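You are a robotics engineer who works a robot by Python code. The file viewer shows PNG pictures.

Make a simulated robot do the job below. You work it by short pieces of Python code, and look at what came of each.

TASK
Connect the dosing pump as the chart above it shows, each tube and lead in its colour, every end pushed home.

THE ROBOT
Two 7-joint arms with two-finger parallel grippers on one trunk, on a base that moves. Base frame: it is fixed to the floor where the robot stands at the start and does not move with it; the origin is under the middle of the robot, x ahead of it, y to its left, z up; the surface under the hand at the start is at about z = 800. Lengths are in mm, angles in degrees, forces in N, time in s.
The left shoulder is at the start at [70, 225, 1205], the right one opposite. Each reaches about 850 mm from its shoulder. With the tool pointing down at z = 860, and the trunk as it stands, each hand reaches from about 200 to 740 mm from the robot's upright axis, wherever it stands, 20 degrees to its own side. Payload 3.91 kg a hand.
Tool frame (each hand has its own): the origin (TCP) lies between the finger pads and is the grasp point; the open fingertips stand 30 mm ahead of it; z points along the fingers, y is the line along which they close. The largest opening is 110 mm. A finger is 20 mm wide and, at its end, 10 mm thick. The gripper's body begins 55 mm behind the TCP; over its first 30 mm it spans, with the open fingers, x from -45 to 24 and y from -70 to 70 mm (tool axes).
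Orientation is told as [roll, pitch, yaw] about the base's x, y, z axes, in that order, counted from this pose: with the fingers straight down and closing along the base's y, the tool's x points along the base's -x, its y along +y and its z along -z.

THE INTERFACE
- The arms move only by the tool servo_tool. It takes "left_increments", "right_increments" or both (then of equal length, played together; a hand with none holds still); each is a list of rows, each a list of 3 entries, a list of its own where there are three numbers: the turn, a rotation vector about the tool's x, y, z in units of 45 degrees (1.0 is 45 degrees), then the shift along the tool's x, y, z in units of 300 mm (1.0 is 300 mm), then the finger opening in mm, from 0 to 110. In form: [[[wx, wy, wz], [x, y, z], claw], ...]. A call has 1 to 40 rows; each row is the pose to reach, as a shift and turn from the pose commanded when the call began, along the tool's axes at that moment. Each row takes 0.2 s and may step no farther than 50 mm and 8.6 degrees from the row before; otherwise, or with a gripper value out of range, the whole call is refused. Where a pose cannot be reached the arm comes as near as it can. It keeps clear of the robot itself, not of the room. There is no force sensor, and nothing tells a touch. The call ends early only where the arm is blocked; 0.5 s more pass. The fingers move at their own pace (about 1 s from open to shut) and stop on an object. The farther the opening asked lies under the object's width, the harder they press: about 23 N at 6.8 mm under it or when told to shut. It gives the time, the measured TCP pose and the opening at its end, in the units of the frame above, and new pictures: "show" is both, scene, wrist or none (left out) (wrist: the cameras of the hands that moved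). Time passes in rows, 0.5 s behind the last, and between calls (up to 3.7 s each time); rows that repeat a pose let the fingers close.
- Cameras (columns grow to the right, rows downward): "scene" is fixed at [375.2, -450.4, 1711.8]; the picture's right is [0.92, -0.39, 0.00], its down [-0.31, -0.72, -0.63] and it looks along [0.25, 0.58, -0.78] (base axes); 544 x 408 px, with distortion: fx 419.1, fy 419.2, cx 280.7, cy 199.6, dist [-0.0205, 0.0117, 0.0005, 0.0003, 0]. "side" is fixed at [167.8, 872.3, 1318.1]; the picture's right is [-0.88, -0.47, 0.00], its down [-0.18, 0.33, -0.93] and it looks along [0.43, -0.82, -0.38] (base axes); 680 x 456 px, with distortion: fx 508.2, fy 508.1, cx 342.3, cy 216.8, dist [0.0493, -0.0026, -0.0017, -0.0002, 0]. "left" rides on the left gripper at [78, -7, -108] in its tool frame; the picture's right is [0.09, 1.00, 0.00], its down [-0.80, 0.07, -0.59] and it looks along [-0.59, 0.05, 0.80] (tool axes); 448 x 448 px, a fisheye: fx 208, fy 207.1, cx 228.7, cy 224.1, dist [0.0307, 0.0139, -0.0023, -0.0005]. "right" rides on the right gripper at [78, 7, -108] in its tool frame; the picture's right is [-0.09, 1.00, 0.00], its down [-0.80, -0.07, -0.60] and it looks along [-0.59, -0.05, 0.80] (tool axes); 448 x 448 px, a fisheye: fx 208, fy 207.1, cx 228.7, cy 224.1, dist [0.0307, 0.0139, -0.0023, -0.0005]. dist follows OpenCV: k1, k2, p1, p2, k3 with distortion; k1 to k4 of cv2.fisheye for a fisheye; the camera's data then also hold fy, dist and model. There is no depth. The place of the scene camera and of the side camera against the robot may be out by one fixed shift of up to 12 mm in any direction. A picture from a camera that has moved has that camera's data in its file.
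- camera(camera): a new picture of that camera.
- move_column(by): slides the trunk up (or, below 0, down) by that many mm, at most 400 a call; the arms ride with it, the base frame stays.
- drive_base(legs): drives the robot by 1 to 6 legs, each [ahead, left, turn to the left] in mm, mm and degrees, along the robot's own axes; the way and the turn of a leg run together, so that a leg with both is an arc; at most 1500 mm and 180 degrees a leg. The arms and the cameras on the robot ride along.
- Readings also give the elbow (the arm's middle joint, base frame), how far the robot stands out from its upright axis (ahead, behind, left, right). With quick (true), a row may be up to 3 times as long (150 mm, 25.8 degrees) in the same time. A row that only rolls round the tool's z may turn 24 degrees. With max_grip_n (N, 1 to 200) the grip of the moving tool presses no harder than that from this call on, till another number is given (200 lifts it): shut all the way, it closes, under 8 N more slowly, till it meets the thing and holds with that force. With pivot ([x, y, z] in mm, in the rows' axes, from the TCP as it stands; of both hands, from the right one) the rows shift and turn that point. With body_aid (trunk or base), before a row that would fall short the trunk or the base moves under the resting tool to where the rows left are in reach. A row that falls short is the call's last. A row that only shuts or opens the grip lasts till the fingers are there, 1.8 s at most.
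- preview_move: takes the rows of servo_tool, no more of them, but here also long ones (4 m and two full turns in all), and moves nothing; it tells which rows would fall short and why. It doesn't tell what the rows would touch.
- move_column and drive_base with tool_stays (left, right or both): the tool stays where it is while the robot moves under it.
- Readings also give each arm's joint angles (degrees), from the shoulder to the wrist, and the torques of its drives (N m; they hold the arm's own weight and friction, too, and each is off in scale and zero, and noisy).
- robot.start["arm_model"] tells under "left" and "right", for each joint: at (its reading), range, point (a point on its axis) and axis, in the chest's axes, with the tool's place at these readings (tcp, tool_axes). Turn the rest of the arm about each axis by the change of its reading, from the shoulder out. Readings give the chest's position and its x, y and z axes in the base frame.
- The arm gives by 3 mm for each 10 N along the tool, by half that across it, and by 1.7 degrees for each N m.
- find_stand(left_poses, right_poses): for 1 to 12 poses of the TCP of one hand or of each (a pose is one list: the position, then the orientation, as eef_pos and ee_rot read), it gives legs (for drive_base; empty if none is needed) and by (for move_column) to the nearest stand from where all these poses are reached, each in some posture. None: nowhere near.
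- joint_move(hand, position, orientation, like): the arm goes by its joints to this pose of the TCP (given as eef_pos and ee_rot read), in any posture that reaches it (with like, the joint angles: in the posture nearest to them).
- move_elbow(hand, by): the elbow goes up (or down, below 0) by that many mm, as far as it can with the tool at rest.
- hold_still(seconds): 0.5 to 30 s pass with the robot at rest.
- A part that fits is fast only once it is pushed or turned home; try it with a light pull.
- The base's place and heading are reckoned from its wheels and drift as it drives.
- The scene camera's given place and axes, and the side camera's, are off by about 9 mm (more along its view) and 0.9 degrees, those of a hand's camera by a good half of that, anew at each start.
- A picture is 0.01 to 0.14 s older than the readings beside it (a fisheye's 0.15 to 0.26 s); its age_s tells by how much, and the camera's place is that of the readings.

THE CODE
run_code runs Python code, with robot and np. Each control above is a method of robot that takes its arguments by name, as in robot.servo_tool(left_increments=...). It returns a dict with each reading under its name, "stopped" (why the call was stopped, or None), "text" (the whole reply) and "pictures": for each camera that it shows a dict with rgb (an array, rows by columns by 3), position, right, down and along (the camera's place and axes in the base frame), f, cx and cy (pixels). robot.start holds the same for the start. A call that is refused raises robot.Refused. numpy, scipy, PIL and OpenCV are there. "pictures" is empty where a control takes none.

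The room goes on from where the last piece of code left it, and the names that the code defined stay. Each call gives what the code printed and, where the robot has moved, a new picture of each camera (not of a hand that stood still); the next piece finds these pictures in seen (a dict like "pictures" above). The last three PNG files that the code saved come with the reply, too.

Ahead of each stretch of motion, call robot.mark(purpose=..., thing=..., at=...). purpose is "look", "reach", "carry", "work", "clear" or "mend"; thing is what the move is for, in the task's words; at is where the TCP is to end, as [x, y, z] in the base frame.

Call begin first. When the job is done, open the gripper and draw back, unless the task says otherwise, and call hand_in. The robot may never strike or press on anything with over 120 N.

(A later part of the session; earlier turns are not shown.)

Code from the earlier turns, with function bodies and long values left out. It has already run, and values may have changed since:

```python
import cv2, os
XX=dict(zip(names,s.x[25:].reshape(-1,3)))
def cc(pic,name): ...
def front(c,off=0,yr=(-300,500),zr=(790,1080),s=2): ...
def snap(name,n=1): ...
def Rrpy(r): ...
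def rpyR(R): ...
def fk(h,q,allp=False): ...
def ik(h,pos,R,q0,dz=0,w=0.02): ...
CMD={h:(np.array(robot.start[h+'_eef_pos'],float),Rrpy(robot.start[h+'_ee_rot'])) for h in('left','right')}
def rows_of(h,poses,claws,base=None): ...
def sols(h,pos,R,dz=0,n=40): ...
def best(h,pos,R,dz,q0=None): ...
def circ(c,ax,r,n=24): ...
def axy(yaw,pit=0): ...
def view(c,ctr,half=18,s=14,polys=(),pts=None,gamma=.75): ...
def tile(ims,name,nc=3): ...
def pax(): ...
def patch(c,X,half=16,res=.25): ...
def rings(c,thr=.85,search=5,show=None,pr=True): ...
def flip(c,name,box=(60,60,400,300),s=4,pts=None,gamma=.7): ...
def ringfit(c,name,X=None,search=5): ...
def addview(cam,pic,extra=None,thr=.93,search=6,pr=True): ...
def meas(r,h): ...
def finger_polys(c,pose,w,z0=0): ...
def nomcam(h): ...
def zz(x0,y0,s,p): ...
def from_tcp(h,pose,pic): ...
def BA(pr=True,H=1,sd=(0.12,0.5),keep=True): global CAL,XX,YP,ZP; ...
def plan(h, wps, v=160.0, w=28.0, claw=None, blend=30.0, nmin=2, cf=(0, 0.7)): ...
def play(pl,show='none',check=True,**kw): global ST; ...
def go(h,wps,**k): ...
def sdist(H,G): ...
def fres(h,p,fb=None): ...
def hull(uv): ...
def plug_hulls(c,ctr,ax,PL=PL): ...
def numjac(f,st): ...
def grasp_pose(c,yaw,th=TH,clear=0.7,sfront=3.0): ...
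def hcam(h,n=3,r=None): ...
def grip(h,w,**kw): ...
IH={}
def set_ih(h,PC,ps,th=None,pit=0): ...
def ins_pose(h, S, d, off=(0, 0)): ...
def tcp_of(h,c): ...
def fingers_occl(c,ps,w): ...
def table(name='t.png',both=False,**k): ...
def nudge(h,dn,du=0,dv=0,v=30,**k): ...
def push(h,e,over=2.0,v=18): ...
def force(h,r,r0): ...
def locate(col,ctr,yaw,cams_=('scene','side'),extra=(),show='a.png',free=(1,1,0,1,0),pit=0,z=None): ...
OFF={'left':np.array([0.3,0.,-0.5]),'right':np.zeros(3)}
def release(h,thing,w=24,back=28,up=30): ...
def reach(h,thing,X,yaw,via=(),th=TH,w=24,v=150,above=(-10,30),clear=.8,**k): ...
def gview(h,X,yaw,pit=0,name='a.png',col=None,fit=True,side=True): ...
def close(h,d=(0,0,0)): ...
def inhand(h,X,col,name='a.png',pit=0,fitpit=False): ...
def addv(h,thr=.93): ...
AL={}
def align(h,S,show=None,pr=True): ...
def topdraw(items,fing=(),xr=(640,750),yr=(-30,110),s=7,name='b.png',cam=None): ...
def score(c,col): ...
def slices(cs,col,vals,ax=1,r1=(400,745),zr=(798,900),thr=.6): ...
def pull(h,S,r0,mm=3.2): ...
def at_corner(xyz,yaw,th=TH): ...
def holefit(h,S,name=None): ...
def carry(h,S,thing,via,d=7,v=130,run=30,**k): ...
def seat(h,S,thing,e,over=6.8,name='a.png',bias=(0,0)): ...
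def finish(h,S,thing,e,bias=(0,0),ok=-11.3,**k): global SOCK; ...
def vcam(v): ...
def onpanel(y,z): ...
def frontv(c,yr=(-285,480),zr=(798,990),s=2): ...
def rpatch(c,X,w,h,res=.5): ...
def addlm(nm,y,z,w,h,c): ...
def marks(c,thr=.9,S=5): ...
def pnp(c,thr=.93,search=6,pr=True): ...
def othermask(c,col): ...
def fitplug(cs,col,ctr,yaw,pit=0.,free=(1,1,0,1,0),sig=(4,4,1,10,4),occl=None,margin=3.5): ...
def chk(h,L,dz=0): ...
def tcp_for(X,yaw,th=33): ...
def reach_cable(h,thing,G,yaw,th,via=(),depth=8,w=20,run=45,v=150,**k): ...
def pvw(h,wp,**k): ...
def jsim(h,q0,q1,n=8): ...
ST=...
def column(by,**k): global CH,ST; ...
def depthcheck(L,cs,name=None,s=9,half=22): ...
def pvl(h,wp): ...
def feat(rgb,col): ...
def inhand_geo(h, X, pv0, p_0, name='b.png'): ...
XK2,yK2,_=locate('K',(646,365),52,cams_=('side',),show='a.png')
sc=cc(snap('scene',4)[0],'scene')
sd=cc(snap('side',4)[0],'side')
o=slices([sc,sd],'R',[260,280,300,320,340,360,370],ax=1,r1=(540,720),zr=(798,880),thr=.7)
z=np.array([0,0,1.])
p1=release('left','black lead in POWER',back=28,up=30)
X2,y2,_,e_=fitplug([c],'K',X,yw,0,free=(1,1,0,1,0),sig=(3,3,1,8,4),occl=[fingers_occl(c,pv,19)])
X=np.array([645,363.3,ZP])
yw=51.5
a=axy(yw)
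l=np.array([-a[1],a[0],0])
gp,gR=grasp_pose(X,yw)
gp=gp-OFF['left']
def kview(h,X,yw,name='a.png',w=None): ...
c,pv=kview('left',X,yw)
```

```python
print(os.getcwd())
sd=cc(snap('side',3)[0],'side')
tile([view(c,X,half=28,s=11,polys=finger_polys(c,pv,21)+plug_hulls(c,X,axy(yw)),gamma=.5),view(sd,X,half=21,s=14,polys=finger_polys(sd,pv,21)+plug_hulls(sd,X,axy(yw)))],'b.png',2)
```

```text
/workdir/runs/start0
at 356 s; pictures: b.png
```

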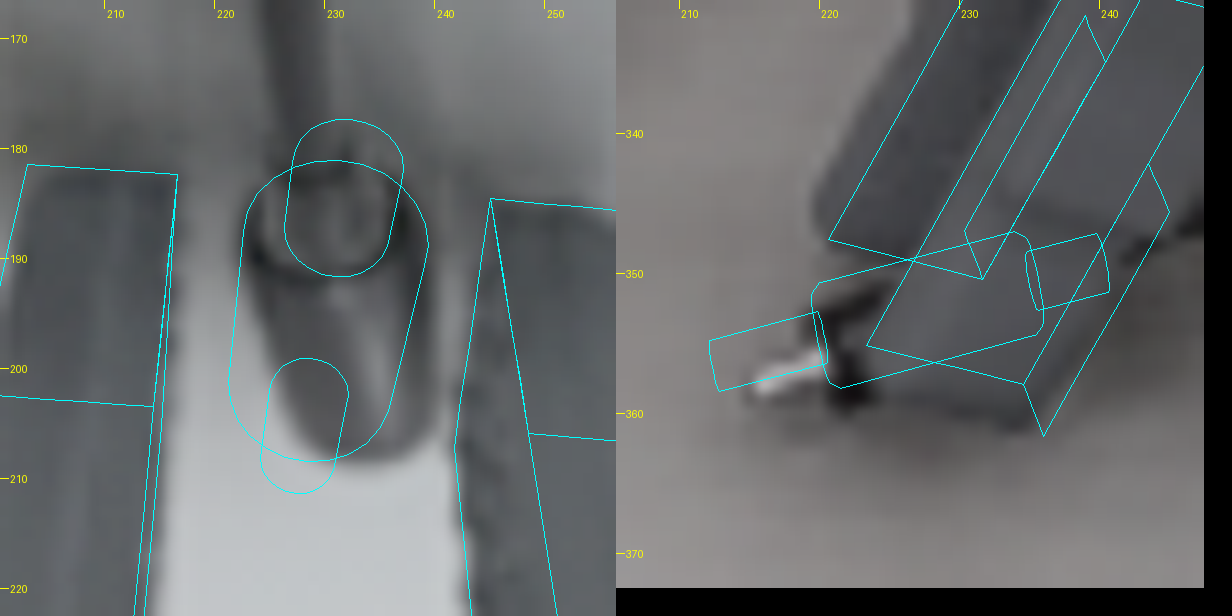

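```python
Xn=X+l*1.6; gp,gR=grasp_pose(Xn,yw+8); gp=gp-OFF['left']+[0,0,.2]; pv0=pv; p_0=CMD['left'][0].copy()
Rm=Rrpy([0,-33,yw+4])
r=play({'left':([((gp+p_0)/2,Rm),(gp,gR),(gp,gR)],[19,19,0])},check=False)
c,ps,pic=hcam('left',4); pw=tcp_of('left',c)
IH['left']=[np.array([.5,0,29.2]),np.array([-np.cos(np.radians(33)),0,np.sin(np.radians(33))])]
ctr=pw[0]+pw[1]@IH['left'][0]; ax=pw[1]@IH['left'][1]; sd=cc(snap('side',3)[0],'side')
tile([view(c,ctr,half=28,s=11,polys=plug_hulls(c,ctr,ax),gamma=.5),view(sd,ctr,half=21,s=14,polys=finger_polys(sd,pw,12)+plug_hulls(sd,ctr,ax))],'b.png',2)
```

```text
left t 357.9 at [635.  352.1 831.1] err [-0.27  1.65 -0.32] rot err [ 0.21  0.36 -0.13] w 11.7 q [48, 24, -61, 40, -34, -54, 128]
at 358 s; pictures: scene, left, side, b.png
```

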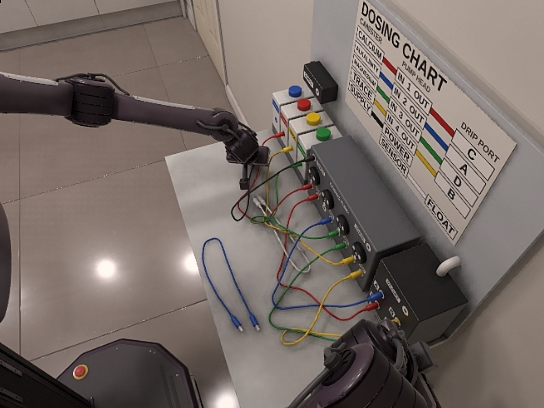

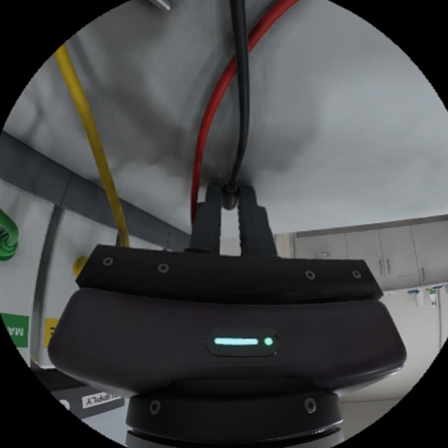

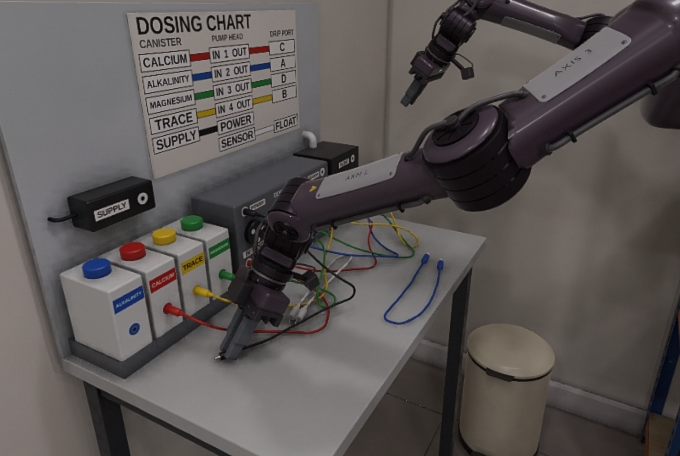

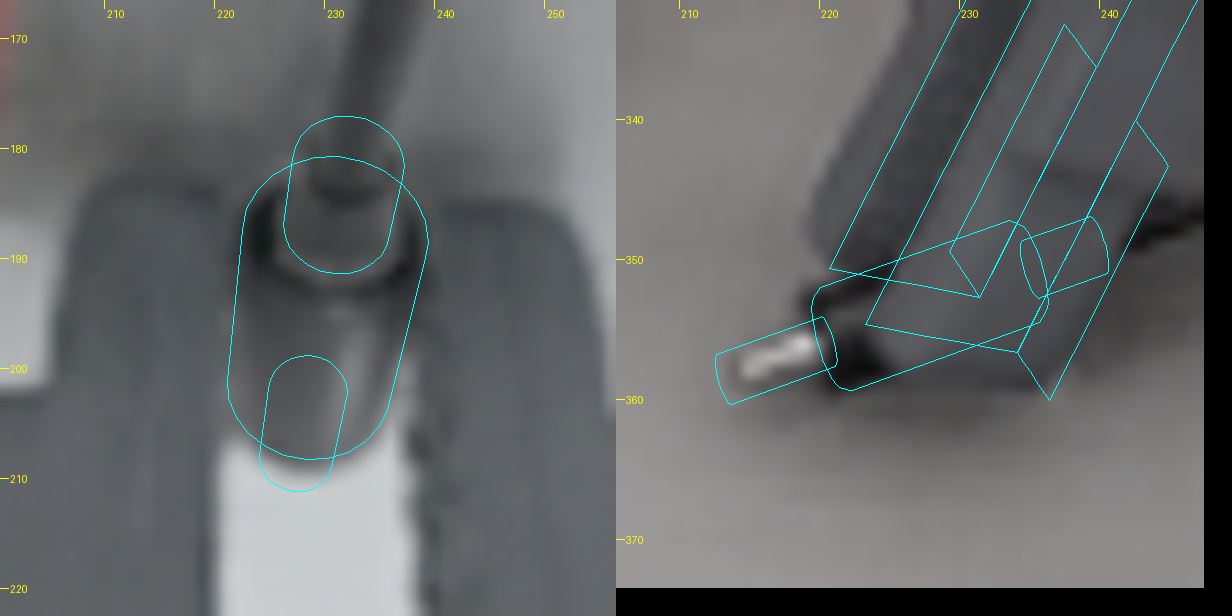

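```python
IH['left'][0]=np.array([-.2,0,29.6]); OFF['left']=np.array([1.2,-1.,-.9]); p=CMD['left'][0]
r=carry('left','SUP','black lead to SUPPLY',[(p-a*14+l*10+z*75,Rrpy([0,-33,52])),(np.array([655,345,1045.]),Rrpy([0,-33,15]))],v=150,run=35,d=7)
e=align('left','SUP','a.png'); ho=holefit('left','SUP'); print(AL['n'])
```

```text
left t 362.7 at [ 772.1  334.  1054.7] err [-0.24  0.69  0.08] rot err [0.17 0.09 0.14] w 11.8 q [73, 29, -58, 34, -54, -23, 74]
tip: before panel 6.81 left -0.18 up 0.65 | yaw err 0.11 pitch -0.01 | vis-cmd [ 1.39 -1.35 -0.24]
hole offset left -0.62 up 0.55 r 3.75 rms 5.6 n 870
['ALK', 'lIN1', 'lALK', 'lCAL', 'lMAG']
at 363 s; pictures: scene, left, side, a.png
```

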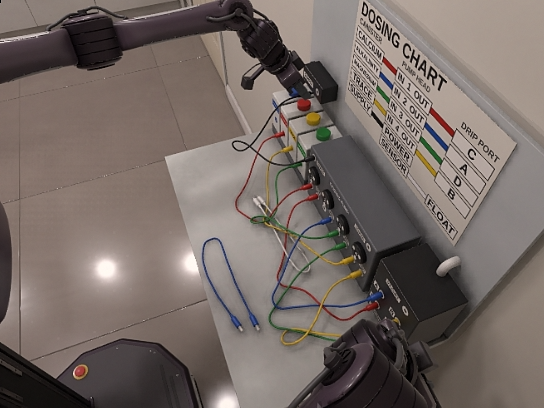

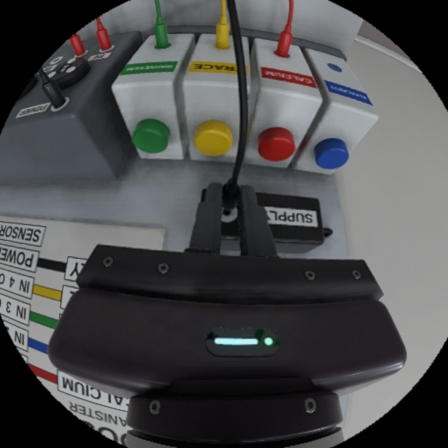

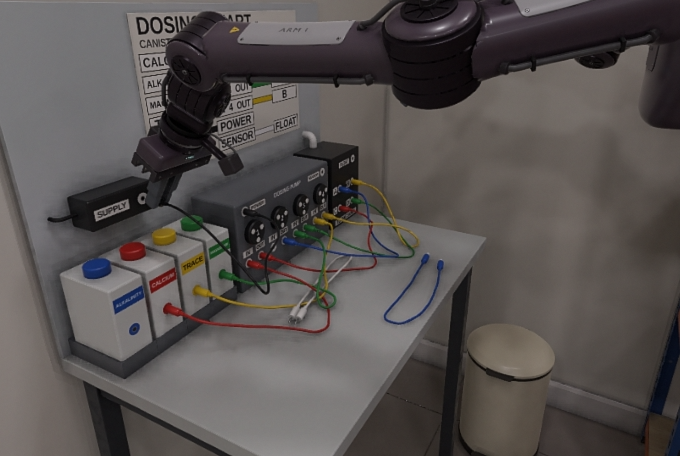

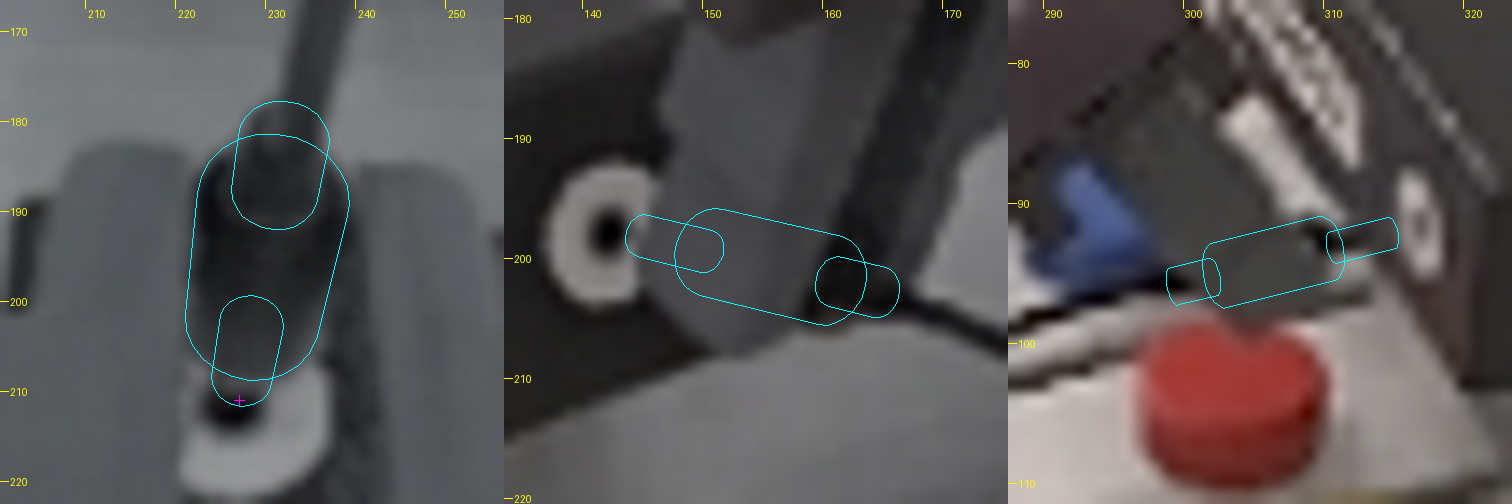

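```python
e1,r0=finish('left','SUP','black lead in SUPPLY',e+np.array([.4,0,0]),bias=-ho*np.array([1,.7]),ok=-11)
print(e1)
table('t.png',xr=(380,780),both=True,s=1.5)
```

```text
left t 364.6 at [ 791.7  332.9 1053.4] err [-6.62  0.86 -0.95] rot err [ 0.12  1.   -0.21] w 11.8 q [78, 15, -34, 4, -42, -33, 40]
tip: before panel -11.94 left -0.52 up -0.32 | yaw err -0.49 pitch -0.91 | vis-cmd [-5.46 -0.52 -0.31]
push force [16.55  1.73 -0.31]
left t 365.5 at [ 789.6  333.4 1053.3] err [ 1.34  1.04 -1.05] rot err [-0.   -0.1  -0.07] w 11.8 q [70, 21, -34, 22, -46, -36, 50]
no landmarks
tip: before panel -9.06 left 1.55 up -0.35 | yaw err -0.07 pitch 0.10 | vis-cmd [ 1.34  1.04 -1.05]
pulled by 10.1, give -0.1, force [-4.32 -1.64  1.25] moved out 2.88
[-11.94  -0.52  -0.32]
at 366 s; pictures: scene, left, side, a.png, t.png
```

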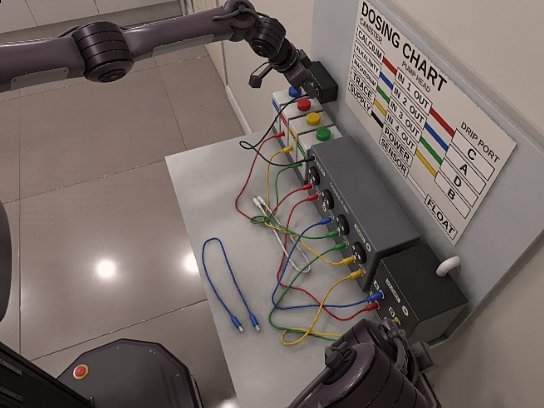

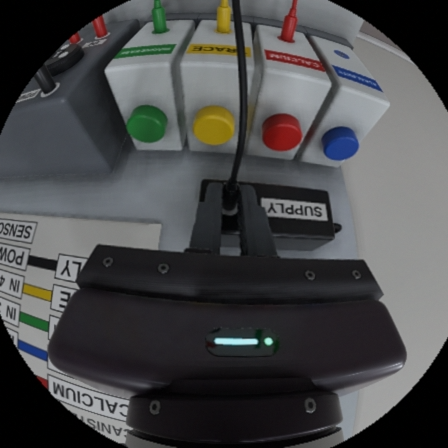

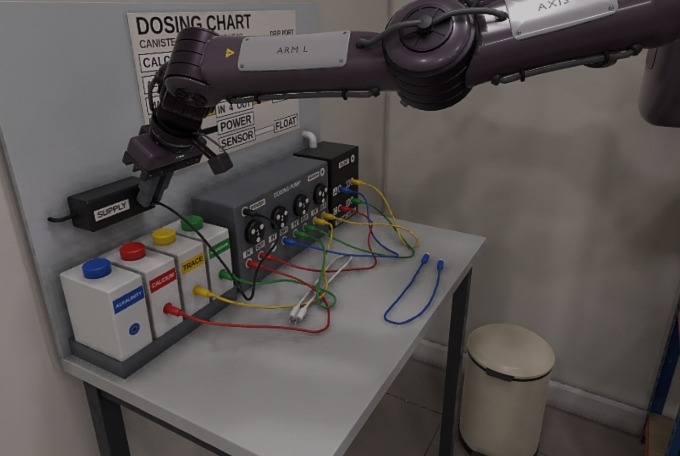

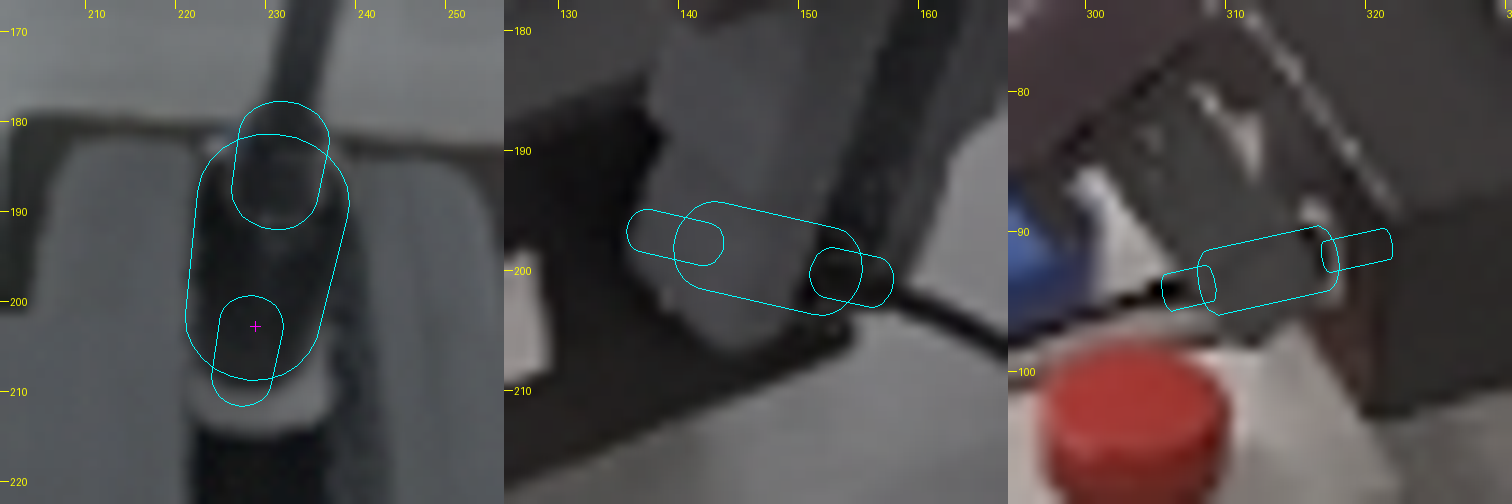

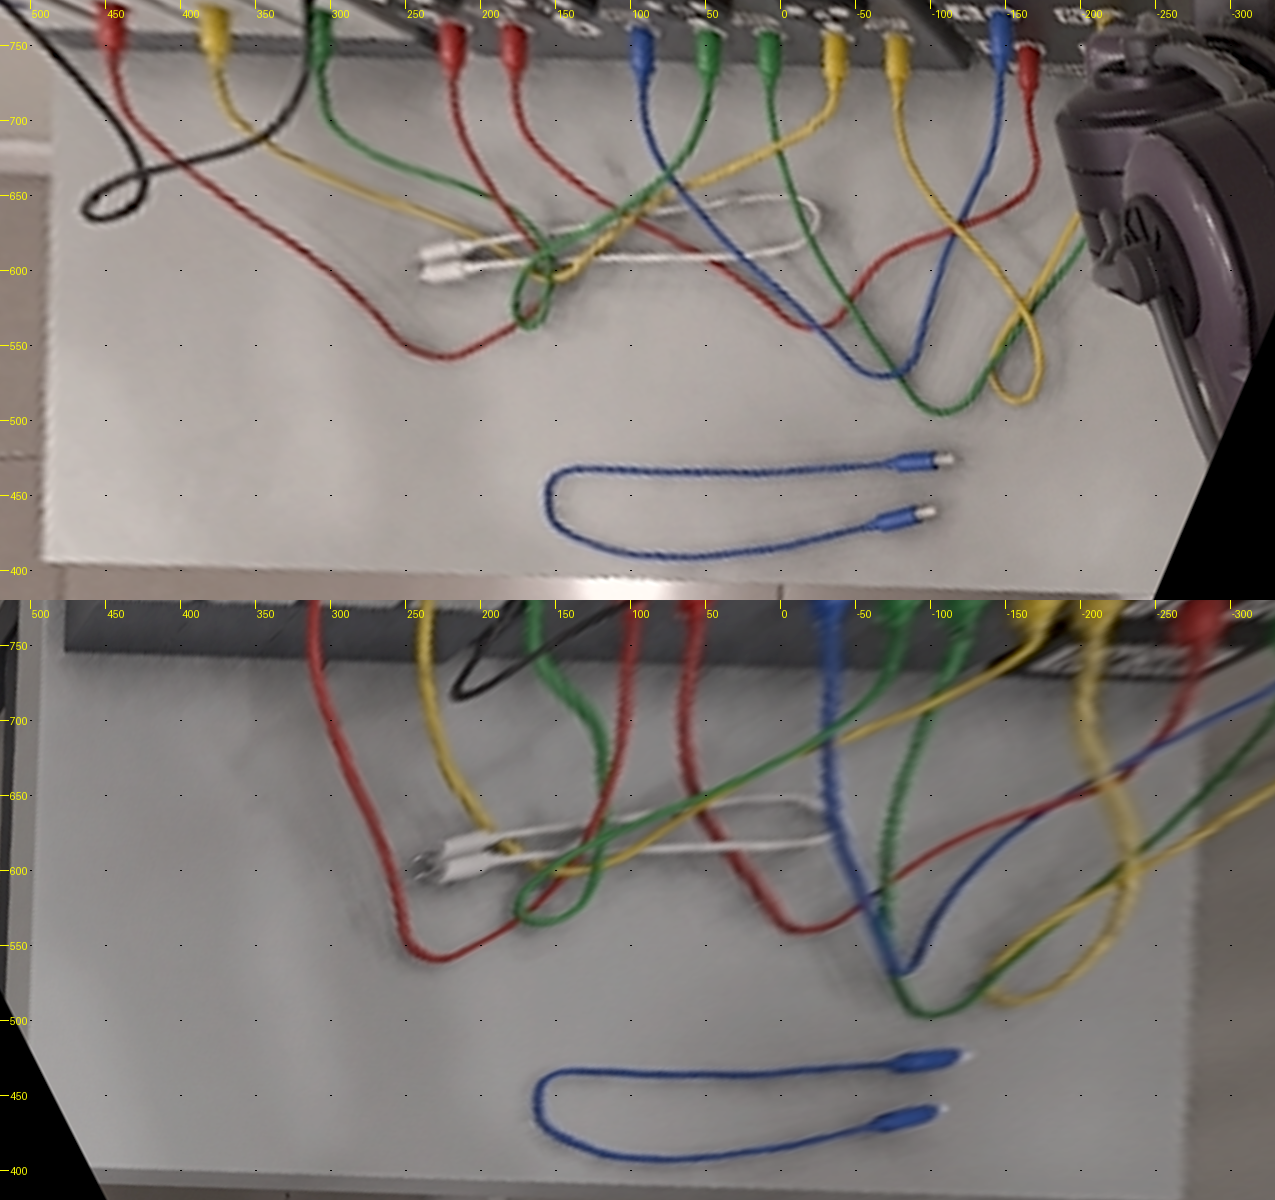

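```python
c,ps,pic=hcam('left',5); pw=tcp_of('left',c); ctr=pw[0]+pw[1]@IH['left'][0]; ax=pw[1]@IH['left'][1]
sd=cc(snap('side',5)[0],'side'); sc=cc(snap('scene',5)[0],'scene'); n_,u_,v_=pax(); X0=XX['SUP']-n_*12
tile([view(c,ctr,half=28,s=9,polys=plug_hulls(c,ctr,ax),gamma=.6),view(sd,X0,half=21,s=12,polys=plug_hulls(sd,X0,n_)),view(sc,X0,half=18,s=14,polys=plug_hulls(sc,X0,n_))],'b.png',3)
m=marks(c); print(m.keys())
```

```text
dict_keys([])
at 366 s; pictures: b.png
```

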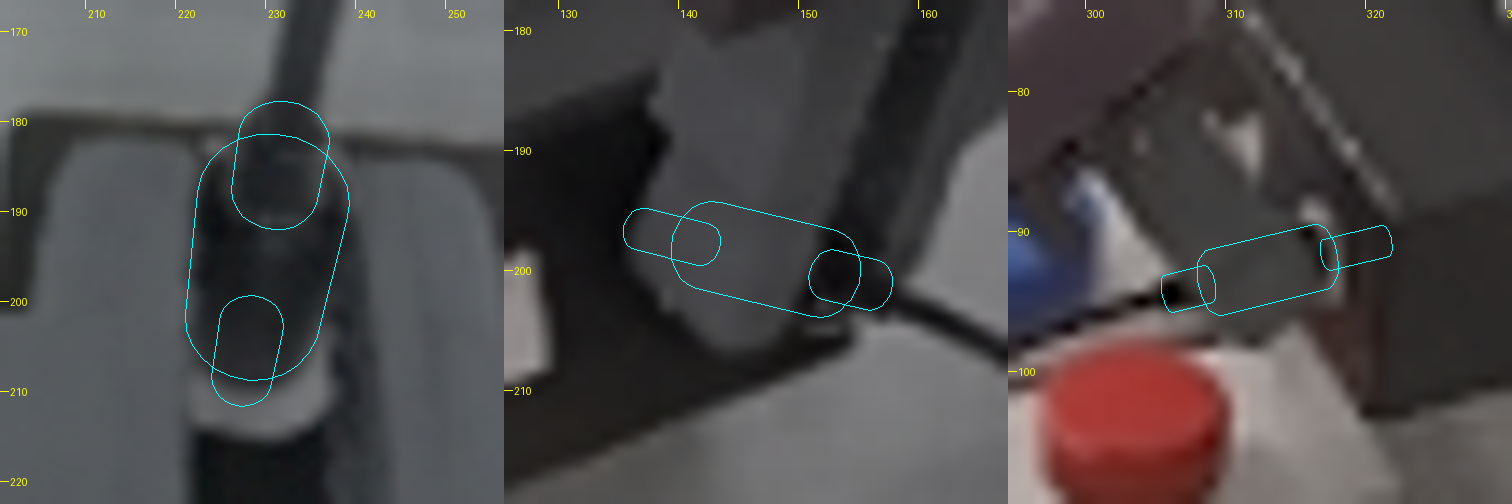

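```python
p1=release('left','black lead in SUPPLY',back=30,up=32)
r=go('left',[(p1,None),(np.array([590,250,1125.]),Rrpy([0,-33,-25]))],v=170,blend=25)
XB1,yB1,_=locate('B',(471,-88),-86,show='a.png'); XB2,yB2,_=locate('B',(433,-75),-80,show='b.png')
robot.mark(purpose='reach',thing='blue tube, end for ALKALINITY',at=[float(x) for x in grasp_pose(XB1,yB1)[0]])
column(-75)
gp,gR=grasp_pose(XB1,yB1)
print(pvl('left',[((490,20,930),[0,-33,-70]),(gp+[0,10,35],gR),(gp,gR),((490,0,990),[0,-33,-60]),((510,150,1060),[0,-35,-35]),((560,340,1030),[0,-35,-15]),((640,440,925),[0,-33,-2]),((728,444,895),[0,-33,-2])]))
```

```text
left t 366.8 at [ 787.6  332.9 1053. ] err [-0.66  0.54 -1.35] rot err [ 0.08 -0.1  -0.01] w 23.7 q [70, 22, -34, 24, -47, -36, 51]
left t 369.9 at [ 589.7  251.1 1124.4] err [-0.3  1.1 -0.6] rot err [ 0.24  0.11 -0.09] w 23.7 q [52, 52, -37, 98, -78, -24, 90]
plug [471.61 -90.45 805.41] yaw -84.7 pitch 0.0 err 0.34
plug [433.38 -77.94 805.41] yaw -76.6 pitch 0.0 err 0.31
left [-0.2  0.6 -0.4]
right [-0.4  1.5  1. ]
every row is in reach
at 371 s; pictures: scene, right, left, side, a.png, b.png
```

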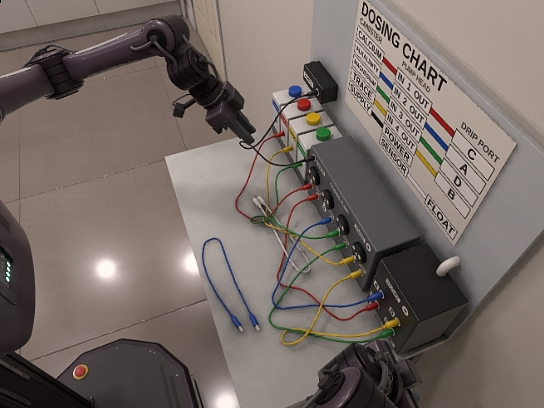

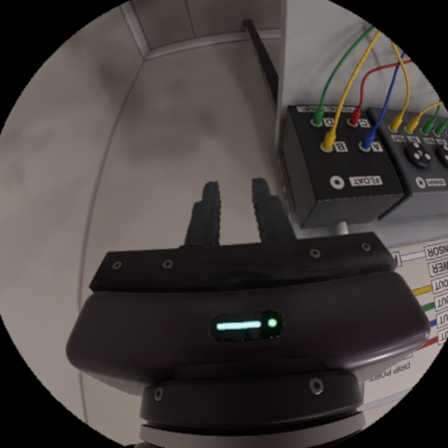

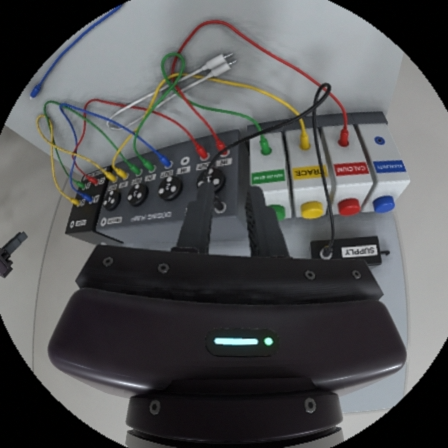

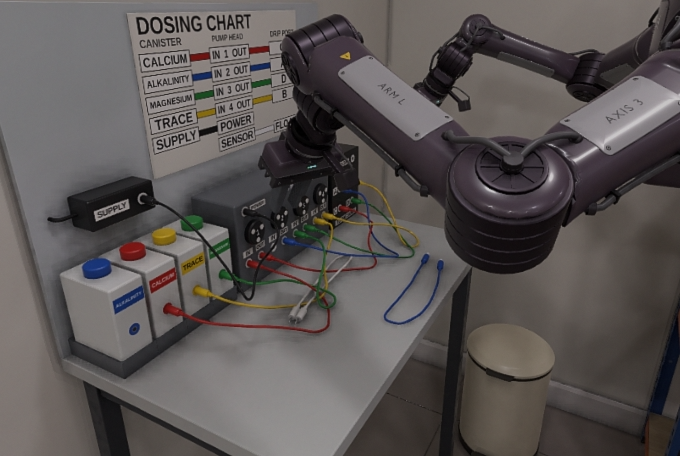

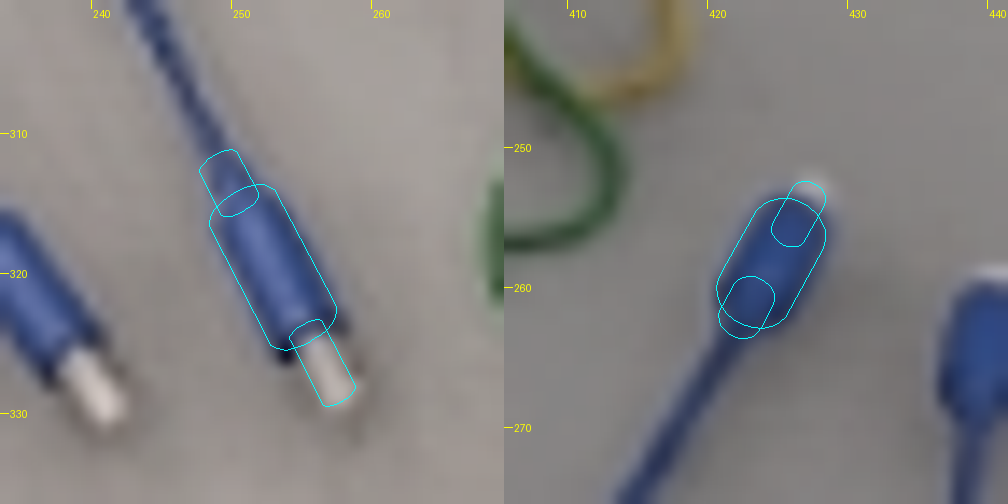

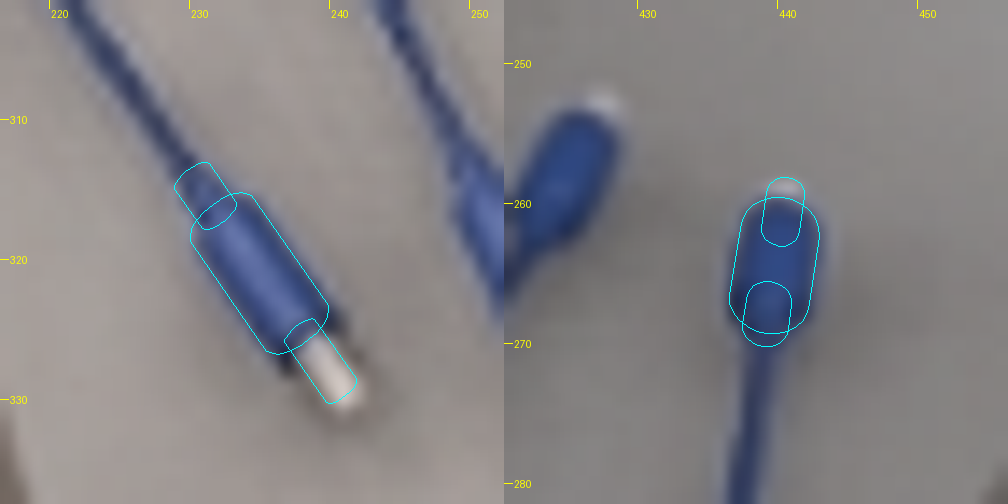

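```python
c,ps,pic=hcam('left',5); c=pnp(c,pr=False); sd=cc(snap('side',5)[0],'side'); n_,u_,v_=pax()
ims=[]
for S in('SUP','POWER','CAL'):
    X0=XX[S]-n_*12; ims+=[view(c,X0,half=16,s=12,polys=plug_hulls(c,X0,n_)[::2],gamma=.55),view(sd,X0,half=16,s=12,polys=plug_hulls(sd,X0,n_)[::2],gamma=.55)]
tile(ims,'b.png',4)
X=XB1+axy(yB1)*1.2; yw=yB1; OFF['left']=np.array([.3,0,-.6])
r=reach('left','blue tube, end for ALKALINITY',X,yw,via=[(np.array([495,30,935.]),Rrpy([0,-33,-70]))],w=24,v=170)
X2,y2,pv=gview('left',X,yw,col='B')
```

```text
left t 375.3 at [469.4 -74.2 831.3] err [-0.56  1.78 -0.12] rot err [0.19 0.1  0.11] w 23.6 q [47, 19, -70, 78, -55, -18, 41]
vis-cmd [ 0.27 -0.02 -2.02] | tip over table -0.65 | plug centre ahead of tip 9.5, left -0.7, yaw diff -0.1 | moved [-0.69 -1.72  0.  ]
at 375 s; pictures: scene, left, side, b.png, a.png
```

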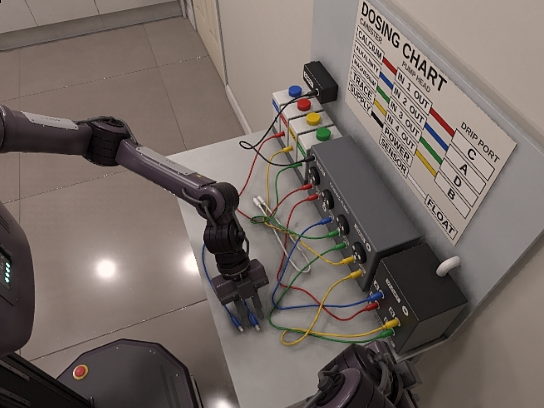

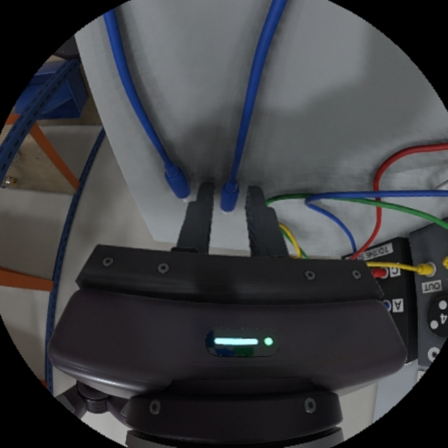

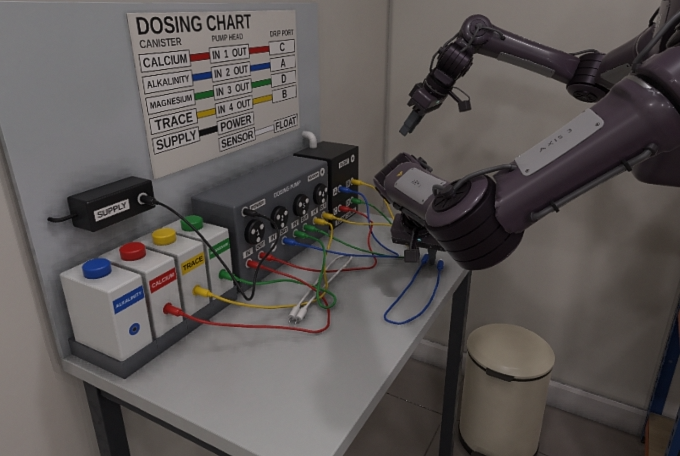

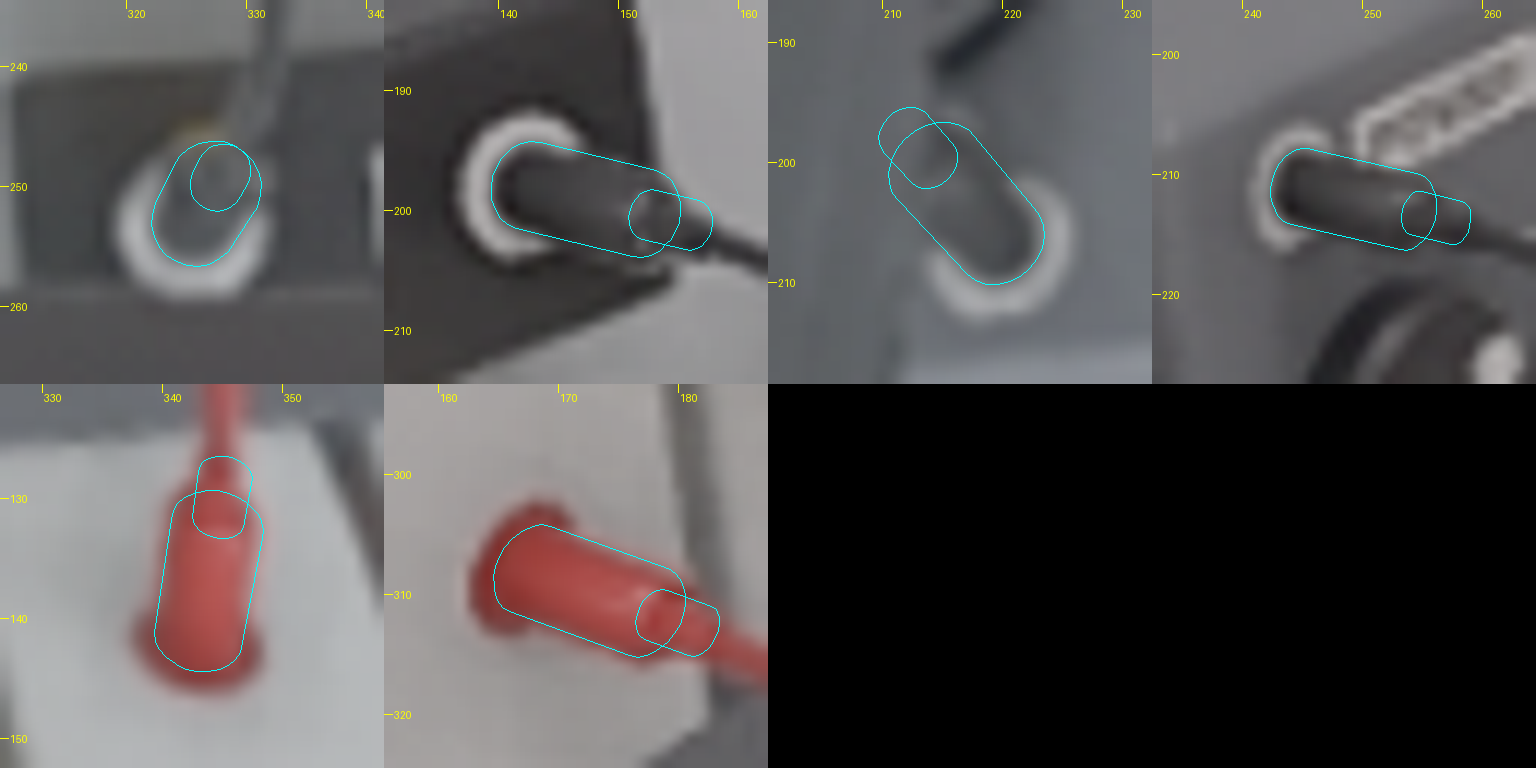

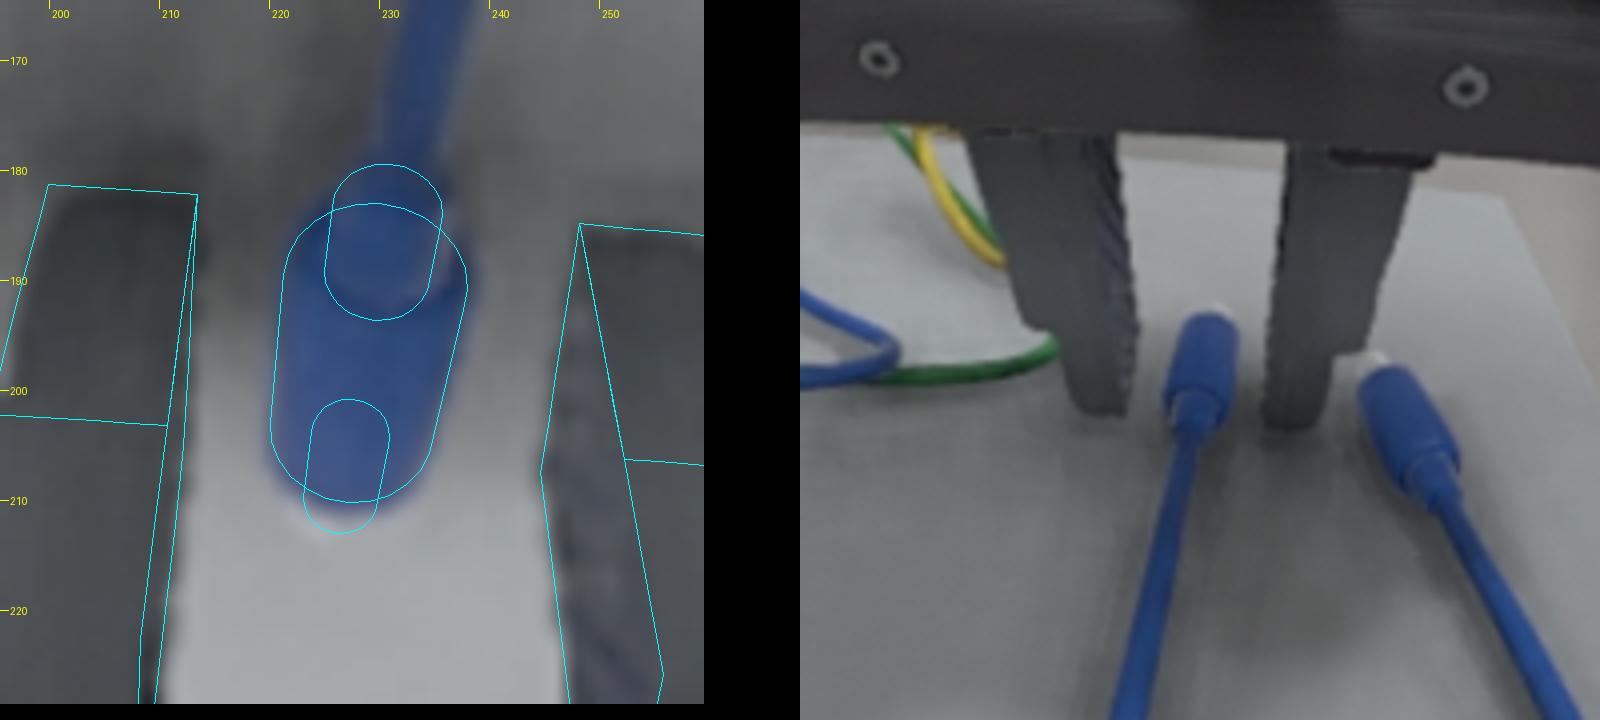

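```python
a=axy(y2); l=np.array([-a[1],a[0],0])
r=close('left',-l*.6+a*1.2+np.array([0,0,.7]))
inhand('left',X2,'B','b.png')
if 11<ST['left_width']<12.5:
    OFF['left']=np.array([.9,-.6,-1.])
    via=[(np.array([485,-35,945.]),Rrpy([0,-33,-72])),(np.array([505,110,1045.]),Rrpy([0,-35,-42])),(np.array([555,345,1030.]),Rrpy([0,-35,-15])),(np.array([632,440,930.]),Rrpy([0,-33,-2]))]
    r=carry('left','ALK','blue tube to the ALKALINITY canister',via,v=165,run=22)
    e=align('left','ALK','a.png'); ho=holefit('left','ALK'); print(AL['n'])
```

```text
left t 376.0 at [467.9 -77.  831. ] err [-1.58  0.24 -1.12] rot err [0.39 0.12 0.11] w 11.7 q [47, 18, -70, 78, -56, -18, 41]
fit dz 0.08 pitch 0.0 err 0.46 vis-cmd [ 0.17 -0.9  -2.38]
in hand [ 0.22  0.   28.66] 32.65377029583186
left t 383.5 at [701.4 446.2 893.2] err [-1.07  0.82 -0.92] rot err [0.   0.15 0.03] w 11.6 q [59, 43, -55, 41, -48, -13, 67]
tip: before panel 8.52 left 2.03 up 0.33 | yaw err 0.09 pitch -0.13 | vis-cmd [-0.5   1.41 -0.58]
hole offset left 0.37 up -0.96 r 3.33 rms 7.5 n 931
['lMAG']
at 383 s; pictures: scene, left, side, b.png, a.png
```

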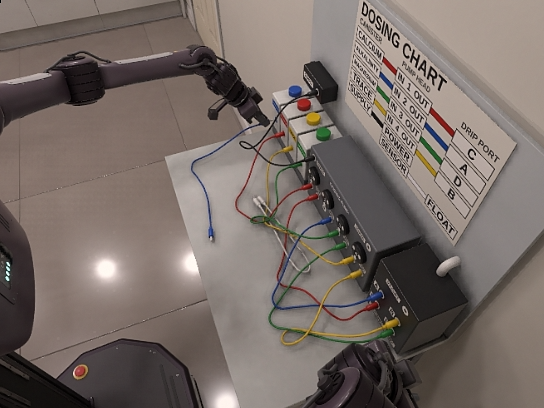

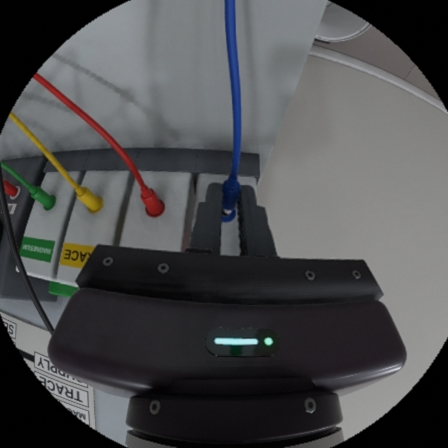

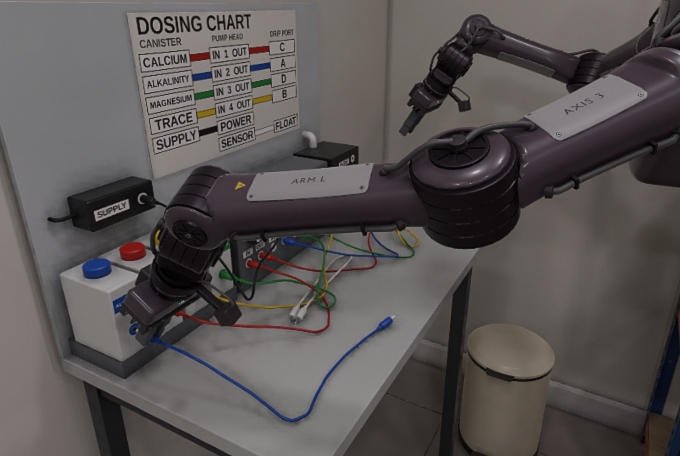

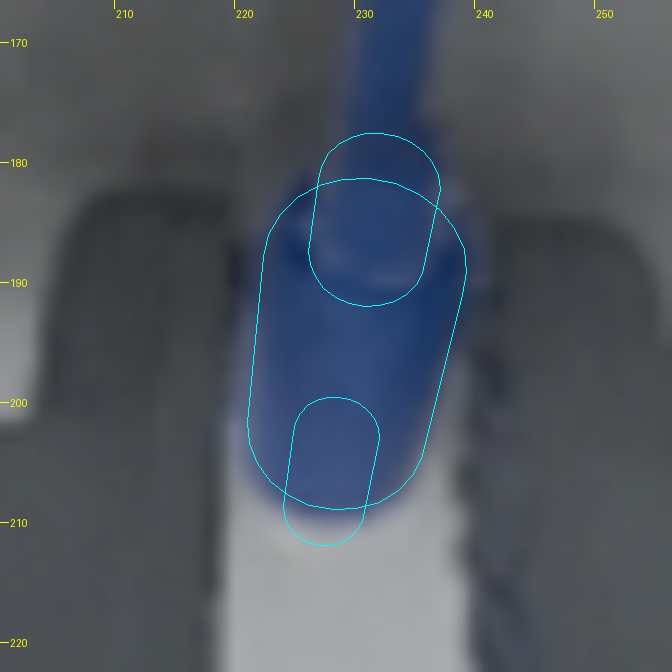

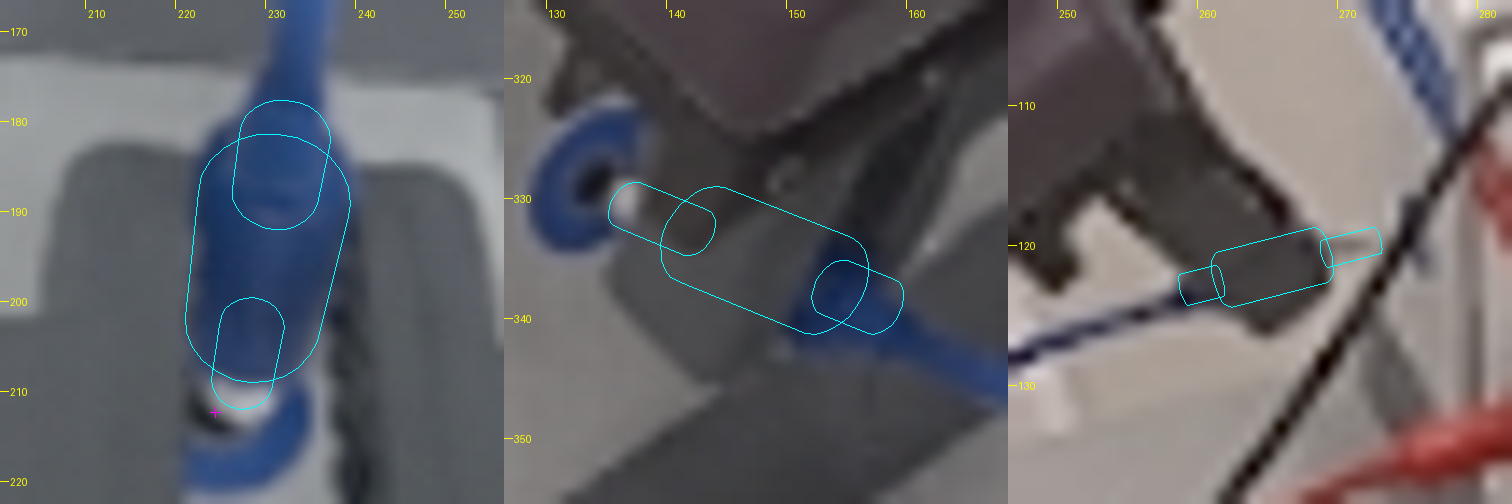

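```python
def seat2(h,S,thing,e,over=6.8,name='a.png'):
    global R00
    R00=ST; n,u,vv=pax(); p0=CMD[h][0]; side=-u*e[1]-vv*e[2]
    robot.mark(purpose='work',thing='push '+thing+' home and pull lightly',at=[float(a) for a in ins_pose(h,S,-12)[0]])
    r=go(h,[(p0+side+n*max(e[0]-4,.3),None),(p0+side+n*(e[0]+12+over),None)],v=24,blend=1.5,hold=1)
    print('push force',force(h,r,R00)); return align(h,S,name)
off0=AL['off'].copy()
e1=seat2('left','ALK','blue tube in the ALKALINITY canister',np.array([8.3,1.75,.75])); print(AL['n']); cpush=AL['c']; sdpush=cc(snap('side',4)[0],'side')
```

```text
left t 385.3 at [722.4 444.8 893.4] err [-7.1   2.03  0.03] rot err [-0.05  1.06 -0.32] w 11.6 q [66, 33, -58, 21, -48, -10, 59]
push force [15.87  1.89 -5.43]
tip: before panel -11.38 left 0.41 up -1.28 | yaw err -0.33 pitch -1.09 | vis-cmd [-7.27  2.06 -0.79]
['lMAG']
at 385 s; pictures: scene, left, side, a.png
```

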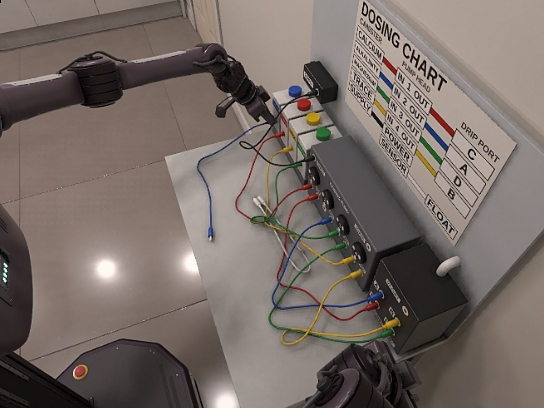

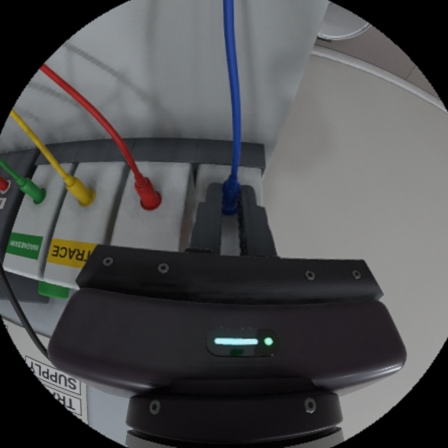

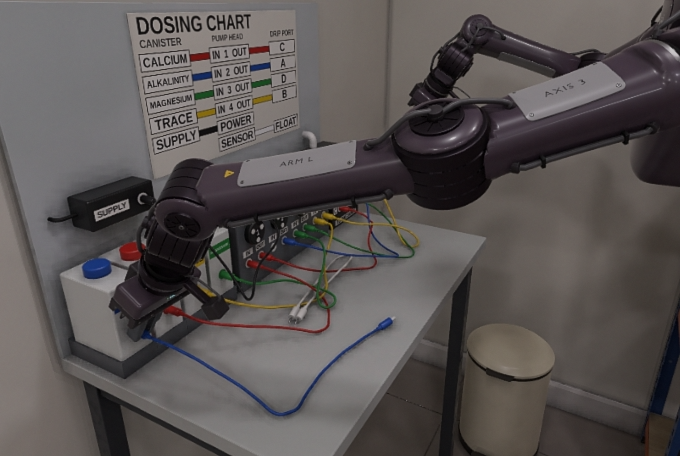

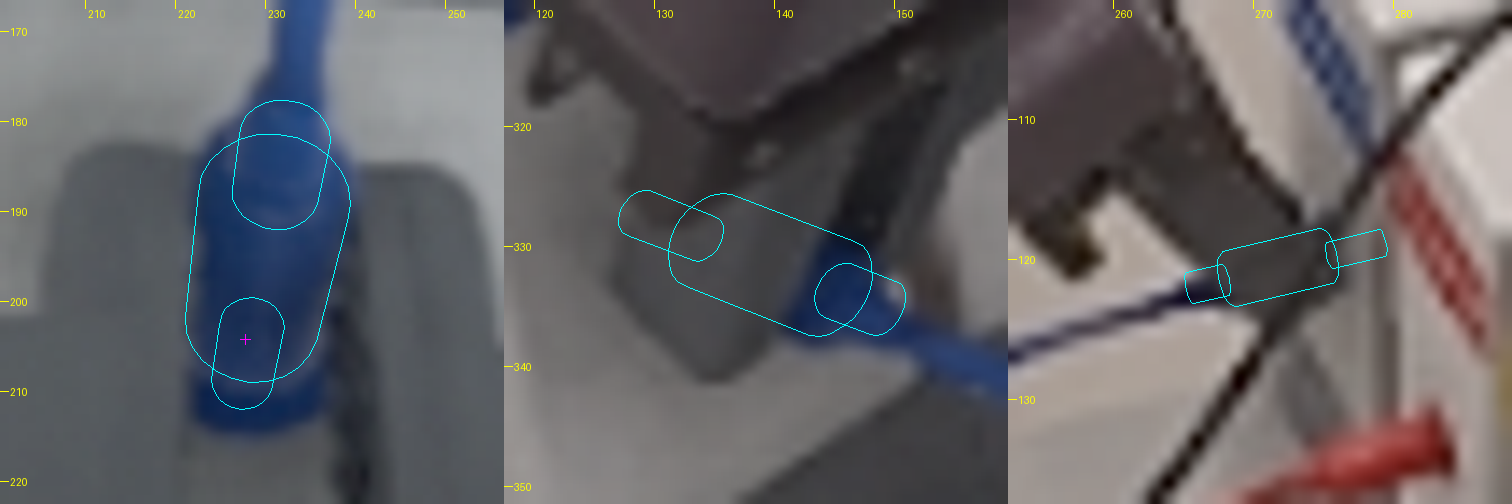

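```python
r=nudge('left',-10.2,v=25); print(force('left',r,R00))
e2=align('left','ALK','a.png'); print(AL['n'],'moved out',e2[0]-e1[0],'give',(AL['off']-off0)@pax()[0])
table('t.png',xr=(380,780),both=True,s=1.5)
```

```text
left t 386.2 at [722.  444.5 892.9] err [ 2.69  1.41 -0.47] rot err [ 0.01  0.15 -0.07] w 11.6 q [63, 37, -56, 30, -47, -12, 63]
[-0.78 -2.38 -1.92]
tip: before panel -11.85 left 0.82 up -1.28 | yaw err -0.03 pitch -0.19 | vis-cmd [ 3.01  1.9  -1.4 ]
['lMAG'] moved out -0.4683945482234364 give 3.493599318233633
at 386 s; pictures: scene, side, a.png, t.png
```

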